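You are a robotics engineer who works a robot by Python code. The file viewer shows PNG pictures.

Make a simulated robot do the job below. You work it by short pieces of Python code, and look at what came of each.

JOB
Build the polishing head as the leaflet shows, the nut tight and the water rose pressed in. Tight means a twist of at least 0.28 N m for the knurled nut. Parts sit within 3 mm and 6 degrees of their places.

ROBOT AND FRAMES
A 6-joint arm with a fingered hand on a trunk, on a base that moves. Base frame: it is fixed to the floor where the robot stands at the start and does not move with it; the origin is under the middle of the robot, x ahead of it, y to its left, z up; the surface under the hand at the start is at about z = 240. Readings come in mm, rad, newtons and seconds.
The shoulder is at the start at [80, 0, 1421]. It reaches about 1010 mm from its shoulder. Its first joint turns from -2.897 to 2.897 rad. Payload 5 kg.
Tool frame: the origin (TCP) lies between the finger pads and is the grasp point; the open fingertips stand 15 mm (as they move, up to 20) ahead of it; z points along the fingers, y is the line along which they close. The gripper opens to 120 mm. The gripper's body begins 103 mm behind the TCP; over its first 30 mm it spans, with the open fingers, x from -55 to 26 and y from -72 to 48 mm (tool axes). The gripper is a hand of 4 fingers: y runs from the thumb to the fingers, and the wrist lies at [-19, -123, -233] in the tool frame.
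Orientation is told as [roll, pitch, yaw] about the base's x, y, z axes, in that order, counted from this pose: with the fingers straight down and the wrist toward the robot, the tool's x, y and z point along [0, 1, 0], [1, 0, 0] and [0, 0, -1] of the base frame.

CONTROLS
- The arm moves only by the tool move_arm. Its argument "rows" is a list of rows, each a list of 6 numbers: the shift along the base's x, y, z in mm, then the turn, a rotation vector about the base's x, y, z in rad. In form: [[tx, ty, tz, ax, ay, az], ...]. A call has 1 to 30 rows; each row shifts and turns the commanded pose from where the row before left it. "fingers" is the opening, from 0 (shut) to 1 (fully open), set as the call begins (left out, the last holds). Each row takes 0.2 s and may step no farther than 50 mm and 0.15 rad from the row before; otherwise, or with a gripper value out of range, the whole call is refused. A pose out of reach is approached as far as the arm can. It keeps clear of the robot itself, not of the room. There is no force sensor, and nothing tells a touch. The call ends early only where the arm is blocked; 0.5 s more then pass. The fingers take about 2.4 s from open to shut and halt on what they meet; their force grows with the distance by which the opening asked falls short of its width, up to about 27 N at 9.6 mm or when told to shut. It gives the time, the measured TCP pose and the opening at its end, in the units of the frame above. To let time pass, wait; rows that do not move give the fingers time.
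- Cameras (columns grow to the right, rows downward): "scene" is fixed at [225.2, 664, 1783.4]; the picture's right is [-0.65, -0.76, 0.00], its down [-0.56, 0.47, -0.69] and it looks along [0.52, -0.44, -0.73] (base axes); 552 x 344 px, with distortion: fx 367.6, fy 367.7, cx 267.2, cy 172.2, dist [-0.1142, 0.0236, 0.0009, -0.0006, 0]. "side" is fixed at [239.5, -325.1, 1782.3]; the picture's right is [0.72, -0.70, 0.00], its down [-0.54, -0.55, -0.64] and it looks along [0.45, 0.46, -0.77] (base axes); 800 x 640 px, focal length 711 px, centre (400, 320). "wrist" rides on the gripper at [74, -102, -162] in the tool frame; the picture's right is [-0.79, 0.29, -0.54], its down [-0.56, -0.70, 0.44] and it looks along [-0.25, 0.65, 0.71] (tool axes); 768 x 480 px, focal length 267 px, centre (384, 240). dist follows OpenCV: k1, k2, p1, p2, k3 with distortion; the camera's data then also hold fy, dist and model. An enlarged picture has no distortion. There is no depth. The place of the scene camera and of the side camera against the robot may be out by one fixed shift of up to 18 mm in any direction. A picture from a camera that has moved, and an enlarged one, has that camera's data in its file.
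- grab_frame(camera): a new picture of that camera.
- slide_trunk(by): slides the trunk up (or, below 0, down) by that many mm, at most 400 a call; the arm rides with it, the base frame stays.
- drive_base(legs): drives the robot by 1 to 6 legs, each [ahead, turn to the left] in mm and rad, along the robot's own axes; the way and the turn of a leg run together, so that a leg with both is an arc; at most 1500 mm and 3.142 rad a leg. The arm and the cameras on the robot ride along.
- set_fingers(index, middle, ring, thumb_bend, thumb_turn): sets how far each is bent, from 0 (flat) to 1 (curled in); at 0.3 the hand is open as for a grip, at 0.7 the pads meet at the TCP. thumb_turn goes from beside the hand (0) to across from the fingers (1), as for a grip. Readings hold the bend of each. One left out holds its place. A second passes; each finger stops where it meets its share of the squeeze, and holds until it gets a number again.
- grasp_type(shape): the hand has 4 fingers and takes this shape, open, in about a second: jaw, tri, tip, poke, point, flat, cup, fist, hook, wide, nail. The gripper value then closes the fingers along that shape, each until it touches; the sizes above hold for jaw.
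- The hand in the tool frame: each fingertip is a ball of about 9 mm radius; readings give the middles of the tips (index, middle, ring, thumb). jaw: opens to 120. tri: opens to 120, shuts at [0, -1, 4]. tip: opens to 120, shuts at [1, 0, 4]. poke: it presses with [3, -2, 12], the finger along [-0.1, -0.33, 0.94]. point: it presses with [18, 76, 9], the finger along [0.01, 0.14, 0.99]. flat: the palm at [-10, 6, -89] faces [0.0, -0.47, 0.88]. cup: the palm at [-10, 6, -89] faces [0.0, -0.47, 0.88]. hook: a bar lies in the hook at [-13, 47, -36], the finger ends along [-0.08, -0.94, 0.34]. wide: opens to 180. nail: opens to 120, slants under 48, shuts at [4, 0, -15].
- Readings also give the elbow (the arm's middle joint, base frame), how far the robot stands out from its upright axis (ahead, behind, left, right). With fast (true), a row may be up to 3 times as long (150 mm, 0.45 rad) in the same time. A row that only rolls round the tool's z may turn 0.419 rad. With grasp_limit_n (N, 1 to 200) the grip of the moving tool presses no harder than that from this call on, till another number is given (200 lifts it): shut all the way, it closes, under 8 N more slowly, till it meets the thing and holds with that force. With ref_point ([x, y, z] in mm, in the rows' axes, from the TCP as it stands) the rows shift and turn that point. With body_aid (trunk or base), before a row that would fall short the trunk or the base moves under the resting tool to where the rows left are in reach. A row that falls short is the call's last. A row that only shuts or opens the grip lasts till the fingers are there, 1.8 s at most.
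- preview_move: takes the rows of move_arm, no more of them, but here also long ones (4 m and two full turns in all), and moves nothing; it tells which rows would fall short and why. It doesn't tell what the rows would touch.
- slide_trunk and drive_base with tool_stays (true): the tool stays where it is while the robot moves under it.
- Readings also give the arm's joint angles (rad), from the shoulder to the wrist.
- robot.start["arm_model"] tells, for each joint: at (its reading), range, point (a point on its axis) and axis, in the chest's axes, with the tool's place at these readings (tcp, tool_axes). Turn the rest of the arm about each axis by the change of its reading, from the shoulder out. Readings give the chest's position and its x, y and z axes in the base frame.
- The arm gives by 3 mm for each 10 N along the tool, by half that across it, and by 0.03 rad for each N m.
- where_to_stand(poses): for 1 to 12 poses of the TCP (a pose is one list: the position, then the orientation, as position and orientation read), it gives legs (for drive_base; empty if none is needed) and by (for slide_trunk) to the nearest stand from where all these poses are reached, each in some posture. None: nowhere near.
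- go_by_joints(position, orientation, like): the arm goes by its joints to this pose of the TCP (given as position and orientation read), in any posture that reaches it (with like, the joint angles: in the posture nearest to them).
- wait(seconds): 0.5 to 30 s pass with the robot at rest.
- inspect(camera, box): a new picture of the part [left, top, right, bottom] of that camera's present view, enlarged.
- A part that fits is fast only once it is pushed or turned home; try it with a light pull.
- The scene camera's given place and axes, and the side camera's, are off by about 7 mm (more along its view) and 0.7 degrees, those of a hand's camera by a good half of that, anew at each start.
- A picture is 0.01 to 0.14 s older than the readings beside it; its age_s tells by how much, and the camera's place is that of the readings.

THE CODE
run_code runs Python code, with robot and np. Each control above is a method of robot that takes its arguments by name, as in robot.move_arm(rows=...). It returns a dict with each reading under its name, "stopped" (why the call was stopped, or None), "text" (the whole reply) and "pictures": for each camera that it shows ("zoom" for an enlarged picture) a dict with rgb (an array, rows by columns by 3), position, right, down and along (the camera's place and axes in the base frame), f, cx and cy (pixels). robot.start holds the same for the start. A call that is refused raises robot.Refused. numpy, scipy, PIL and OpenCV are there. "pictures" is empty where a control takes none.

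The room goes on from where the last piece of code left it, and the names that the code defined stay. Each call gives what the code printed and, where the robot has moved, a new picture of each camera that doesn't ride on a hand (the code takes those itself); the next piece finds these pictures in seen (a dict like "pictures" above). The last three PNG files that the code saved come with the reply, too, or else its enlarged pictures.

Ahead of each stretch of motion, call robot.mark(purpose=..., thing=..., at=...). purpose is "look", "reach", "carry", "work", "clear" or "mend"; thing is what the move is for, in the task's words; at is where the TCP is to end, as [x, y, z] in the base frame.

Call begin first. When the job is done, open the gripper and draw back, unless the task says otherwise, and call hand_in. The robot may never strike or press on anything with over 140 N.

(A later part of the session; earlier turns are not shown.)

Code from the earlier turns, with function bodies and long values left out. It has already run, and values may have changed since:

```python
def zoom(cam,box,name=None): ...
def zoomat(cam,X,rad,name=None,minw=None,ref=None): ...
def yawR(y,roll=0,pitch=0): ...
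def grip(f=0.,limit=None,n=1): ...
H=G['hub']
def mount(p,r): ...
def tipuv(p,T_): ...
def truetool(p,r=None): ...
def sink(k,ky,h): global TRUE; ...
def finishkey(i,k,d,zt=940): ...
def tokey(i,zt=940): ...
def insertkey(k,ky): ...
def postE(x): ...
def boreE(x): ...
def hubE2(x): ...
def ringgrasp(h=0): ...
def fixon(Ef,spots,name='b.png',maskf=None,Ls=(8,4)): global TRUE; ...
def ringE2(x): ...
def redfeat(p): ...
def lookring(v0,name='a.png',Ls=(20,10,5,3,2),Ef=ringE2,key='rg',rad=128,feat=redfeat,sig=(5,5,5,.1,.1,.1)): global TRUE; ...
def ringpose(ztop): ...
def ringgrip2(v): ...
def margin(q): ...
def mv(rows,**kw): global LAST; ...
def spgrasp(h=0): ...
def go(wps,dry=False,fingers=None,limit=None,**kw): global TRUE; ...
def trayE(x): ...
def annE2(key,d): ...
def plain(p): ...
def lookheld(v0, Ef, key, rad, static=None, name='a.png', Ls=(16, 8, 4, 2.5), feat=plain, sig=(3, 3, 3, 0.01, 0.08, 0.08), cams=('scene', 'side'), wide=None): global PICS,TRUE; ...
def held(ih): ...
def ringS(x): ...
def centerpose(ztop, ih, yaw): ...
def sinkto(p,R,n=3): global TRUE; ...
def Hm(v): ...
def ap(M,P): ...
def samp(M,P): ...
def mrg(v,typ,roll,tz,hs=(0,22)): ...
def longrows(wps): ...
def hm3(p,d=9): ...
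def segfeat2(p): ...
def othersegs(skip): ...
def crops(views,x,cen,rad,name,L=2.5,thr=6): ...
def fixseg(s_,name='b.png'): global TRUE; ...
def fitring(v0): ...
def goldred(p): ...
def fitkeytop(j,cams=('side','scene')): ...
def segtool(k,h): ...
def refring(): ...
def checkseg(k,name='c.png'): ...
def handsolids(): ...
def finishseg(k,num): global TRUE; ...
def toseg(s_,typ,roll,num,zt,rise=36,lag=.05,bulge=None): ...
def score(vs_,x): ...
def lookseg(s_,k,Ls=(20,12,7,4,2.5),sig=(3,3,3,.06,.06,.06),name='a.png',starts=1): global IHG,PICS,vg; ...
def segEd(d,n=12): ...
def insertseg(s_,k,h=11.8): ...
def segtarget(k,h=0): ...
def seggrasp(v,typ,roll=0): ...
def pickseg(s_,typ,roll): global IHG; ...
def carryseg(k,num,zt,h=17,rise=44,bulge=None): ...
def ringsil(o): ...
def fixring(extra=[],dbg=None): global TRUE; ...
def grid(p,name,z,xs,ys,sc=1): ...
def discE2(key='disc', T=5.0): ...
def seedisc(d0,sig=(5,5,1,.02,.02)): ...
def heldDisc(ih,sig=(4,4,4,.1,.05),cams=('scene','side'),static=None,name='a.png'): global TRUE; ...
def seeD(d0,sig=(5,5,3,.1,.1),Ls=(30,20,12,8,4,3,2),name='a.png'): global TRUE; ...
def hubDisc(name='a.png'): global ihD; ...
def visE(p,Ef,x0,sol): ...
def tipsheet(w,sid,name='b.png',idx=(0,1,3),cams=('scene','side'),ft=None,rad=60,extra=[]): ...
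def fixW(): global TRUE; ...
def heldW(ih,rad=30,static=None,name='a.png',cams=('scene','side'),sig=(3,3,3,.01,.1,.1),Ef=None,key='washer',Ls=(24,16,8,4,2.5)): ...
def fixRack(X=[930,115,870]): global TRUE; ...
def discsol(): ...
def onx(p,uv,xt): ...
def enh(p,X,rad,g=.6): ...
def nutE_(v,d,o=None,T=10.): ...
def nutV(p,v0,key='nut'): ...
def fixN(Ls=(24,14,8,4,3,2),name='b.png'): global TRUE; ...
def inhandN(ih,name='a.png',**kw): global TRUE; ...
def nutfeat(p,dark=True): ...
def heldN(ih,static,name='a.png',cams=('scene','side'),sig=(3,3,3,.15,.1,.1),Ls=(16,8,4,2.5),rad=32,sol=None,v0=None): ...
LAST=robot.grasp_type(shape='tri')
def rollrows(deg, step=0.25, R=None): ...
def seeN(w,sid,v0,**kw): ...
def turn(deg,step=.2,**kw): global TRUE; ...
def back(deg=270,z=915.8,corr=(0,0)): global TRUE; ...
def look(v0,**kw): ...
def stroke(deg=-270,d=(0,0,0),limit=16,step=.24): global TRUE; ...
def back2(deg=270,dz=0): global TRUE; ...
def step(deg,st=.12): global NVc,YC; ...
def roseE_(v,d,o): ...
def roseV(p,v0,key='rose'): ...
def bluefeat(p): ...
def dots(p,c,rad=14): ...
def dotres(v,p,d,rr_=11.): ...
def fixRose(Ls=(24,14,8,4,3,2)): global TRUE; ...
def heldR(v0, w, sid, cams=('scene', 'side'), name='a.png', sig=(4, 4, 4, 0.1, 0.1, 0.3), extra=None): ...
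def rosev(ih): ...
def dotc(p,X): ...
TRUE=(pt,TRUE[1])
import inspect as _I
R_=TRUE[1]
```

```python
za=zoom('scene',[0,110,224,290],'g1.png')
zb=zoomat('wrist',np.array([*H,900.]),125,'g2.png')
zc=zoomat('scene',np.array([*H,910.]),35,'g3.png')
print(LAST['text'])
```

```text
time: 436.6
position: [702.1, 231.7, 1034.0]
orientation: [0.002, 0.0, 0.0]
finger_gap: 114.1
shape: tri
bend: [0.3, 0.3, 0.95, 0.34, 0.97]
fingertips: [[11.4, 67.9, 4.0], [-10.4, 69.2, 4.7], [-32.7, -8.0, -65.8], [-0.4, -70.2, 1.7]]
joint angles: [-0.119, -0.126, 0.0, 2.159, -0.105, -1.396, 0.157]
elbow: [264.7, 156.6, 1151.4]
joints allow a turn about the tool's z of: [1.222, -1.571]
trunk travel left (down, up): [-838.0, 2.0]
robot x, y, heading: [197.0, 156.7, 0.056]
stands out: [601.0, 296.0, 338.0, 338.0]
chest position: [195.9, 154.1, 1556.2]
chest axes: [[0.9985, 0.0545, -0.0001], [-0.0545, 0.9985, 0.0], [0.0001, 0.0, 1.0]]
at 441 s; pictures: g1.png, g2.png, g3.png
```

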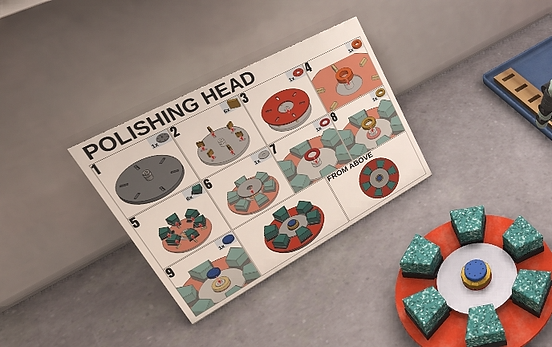

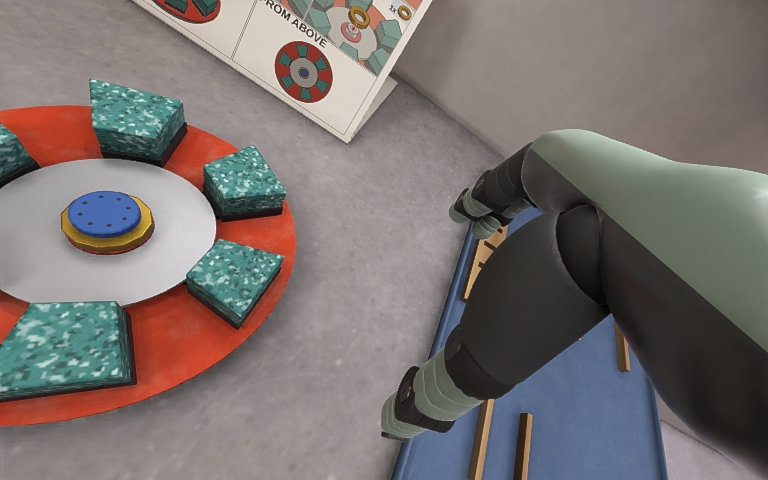

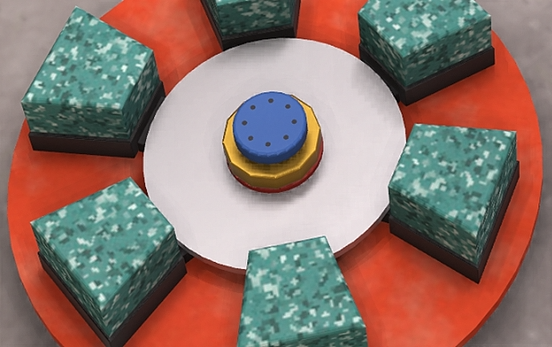

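Request:
hand_in()

```text
Handed in.
```

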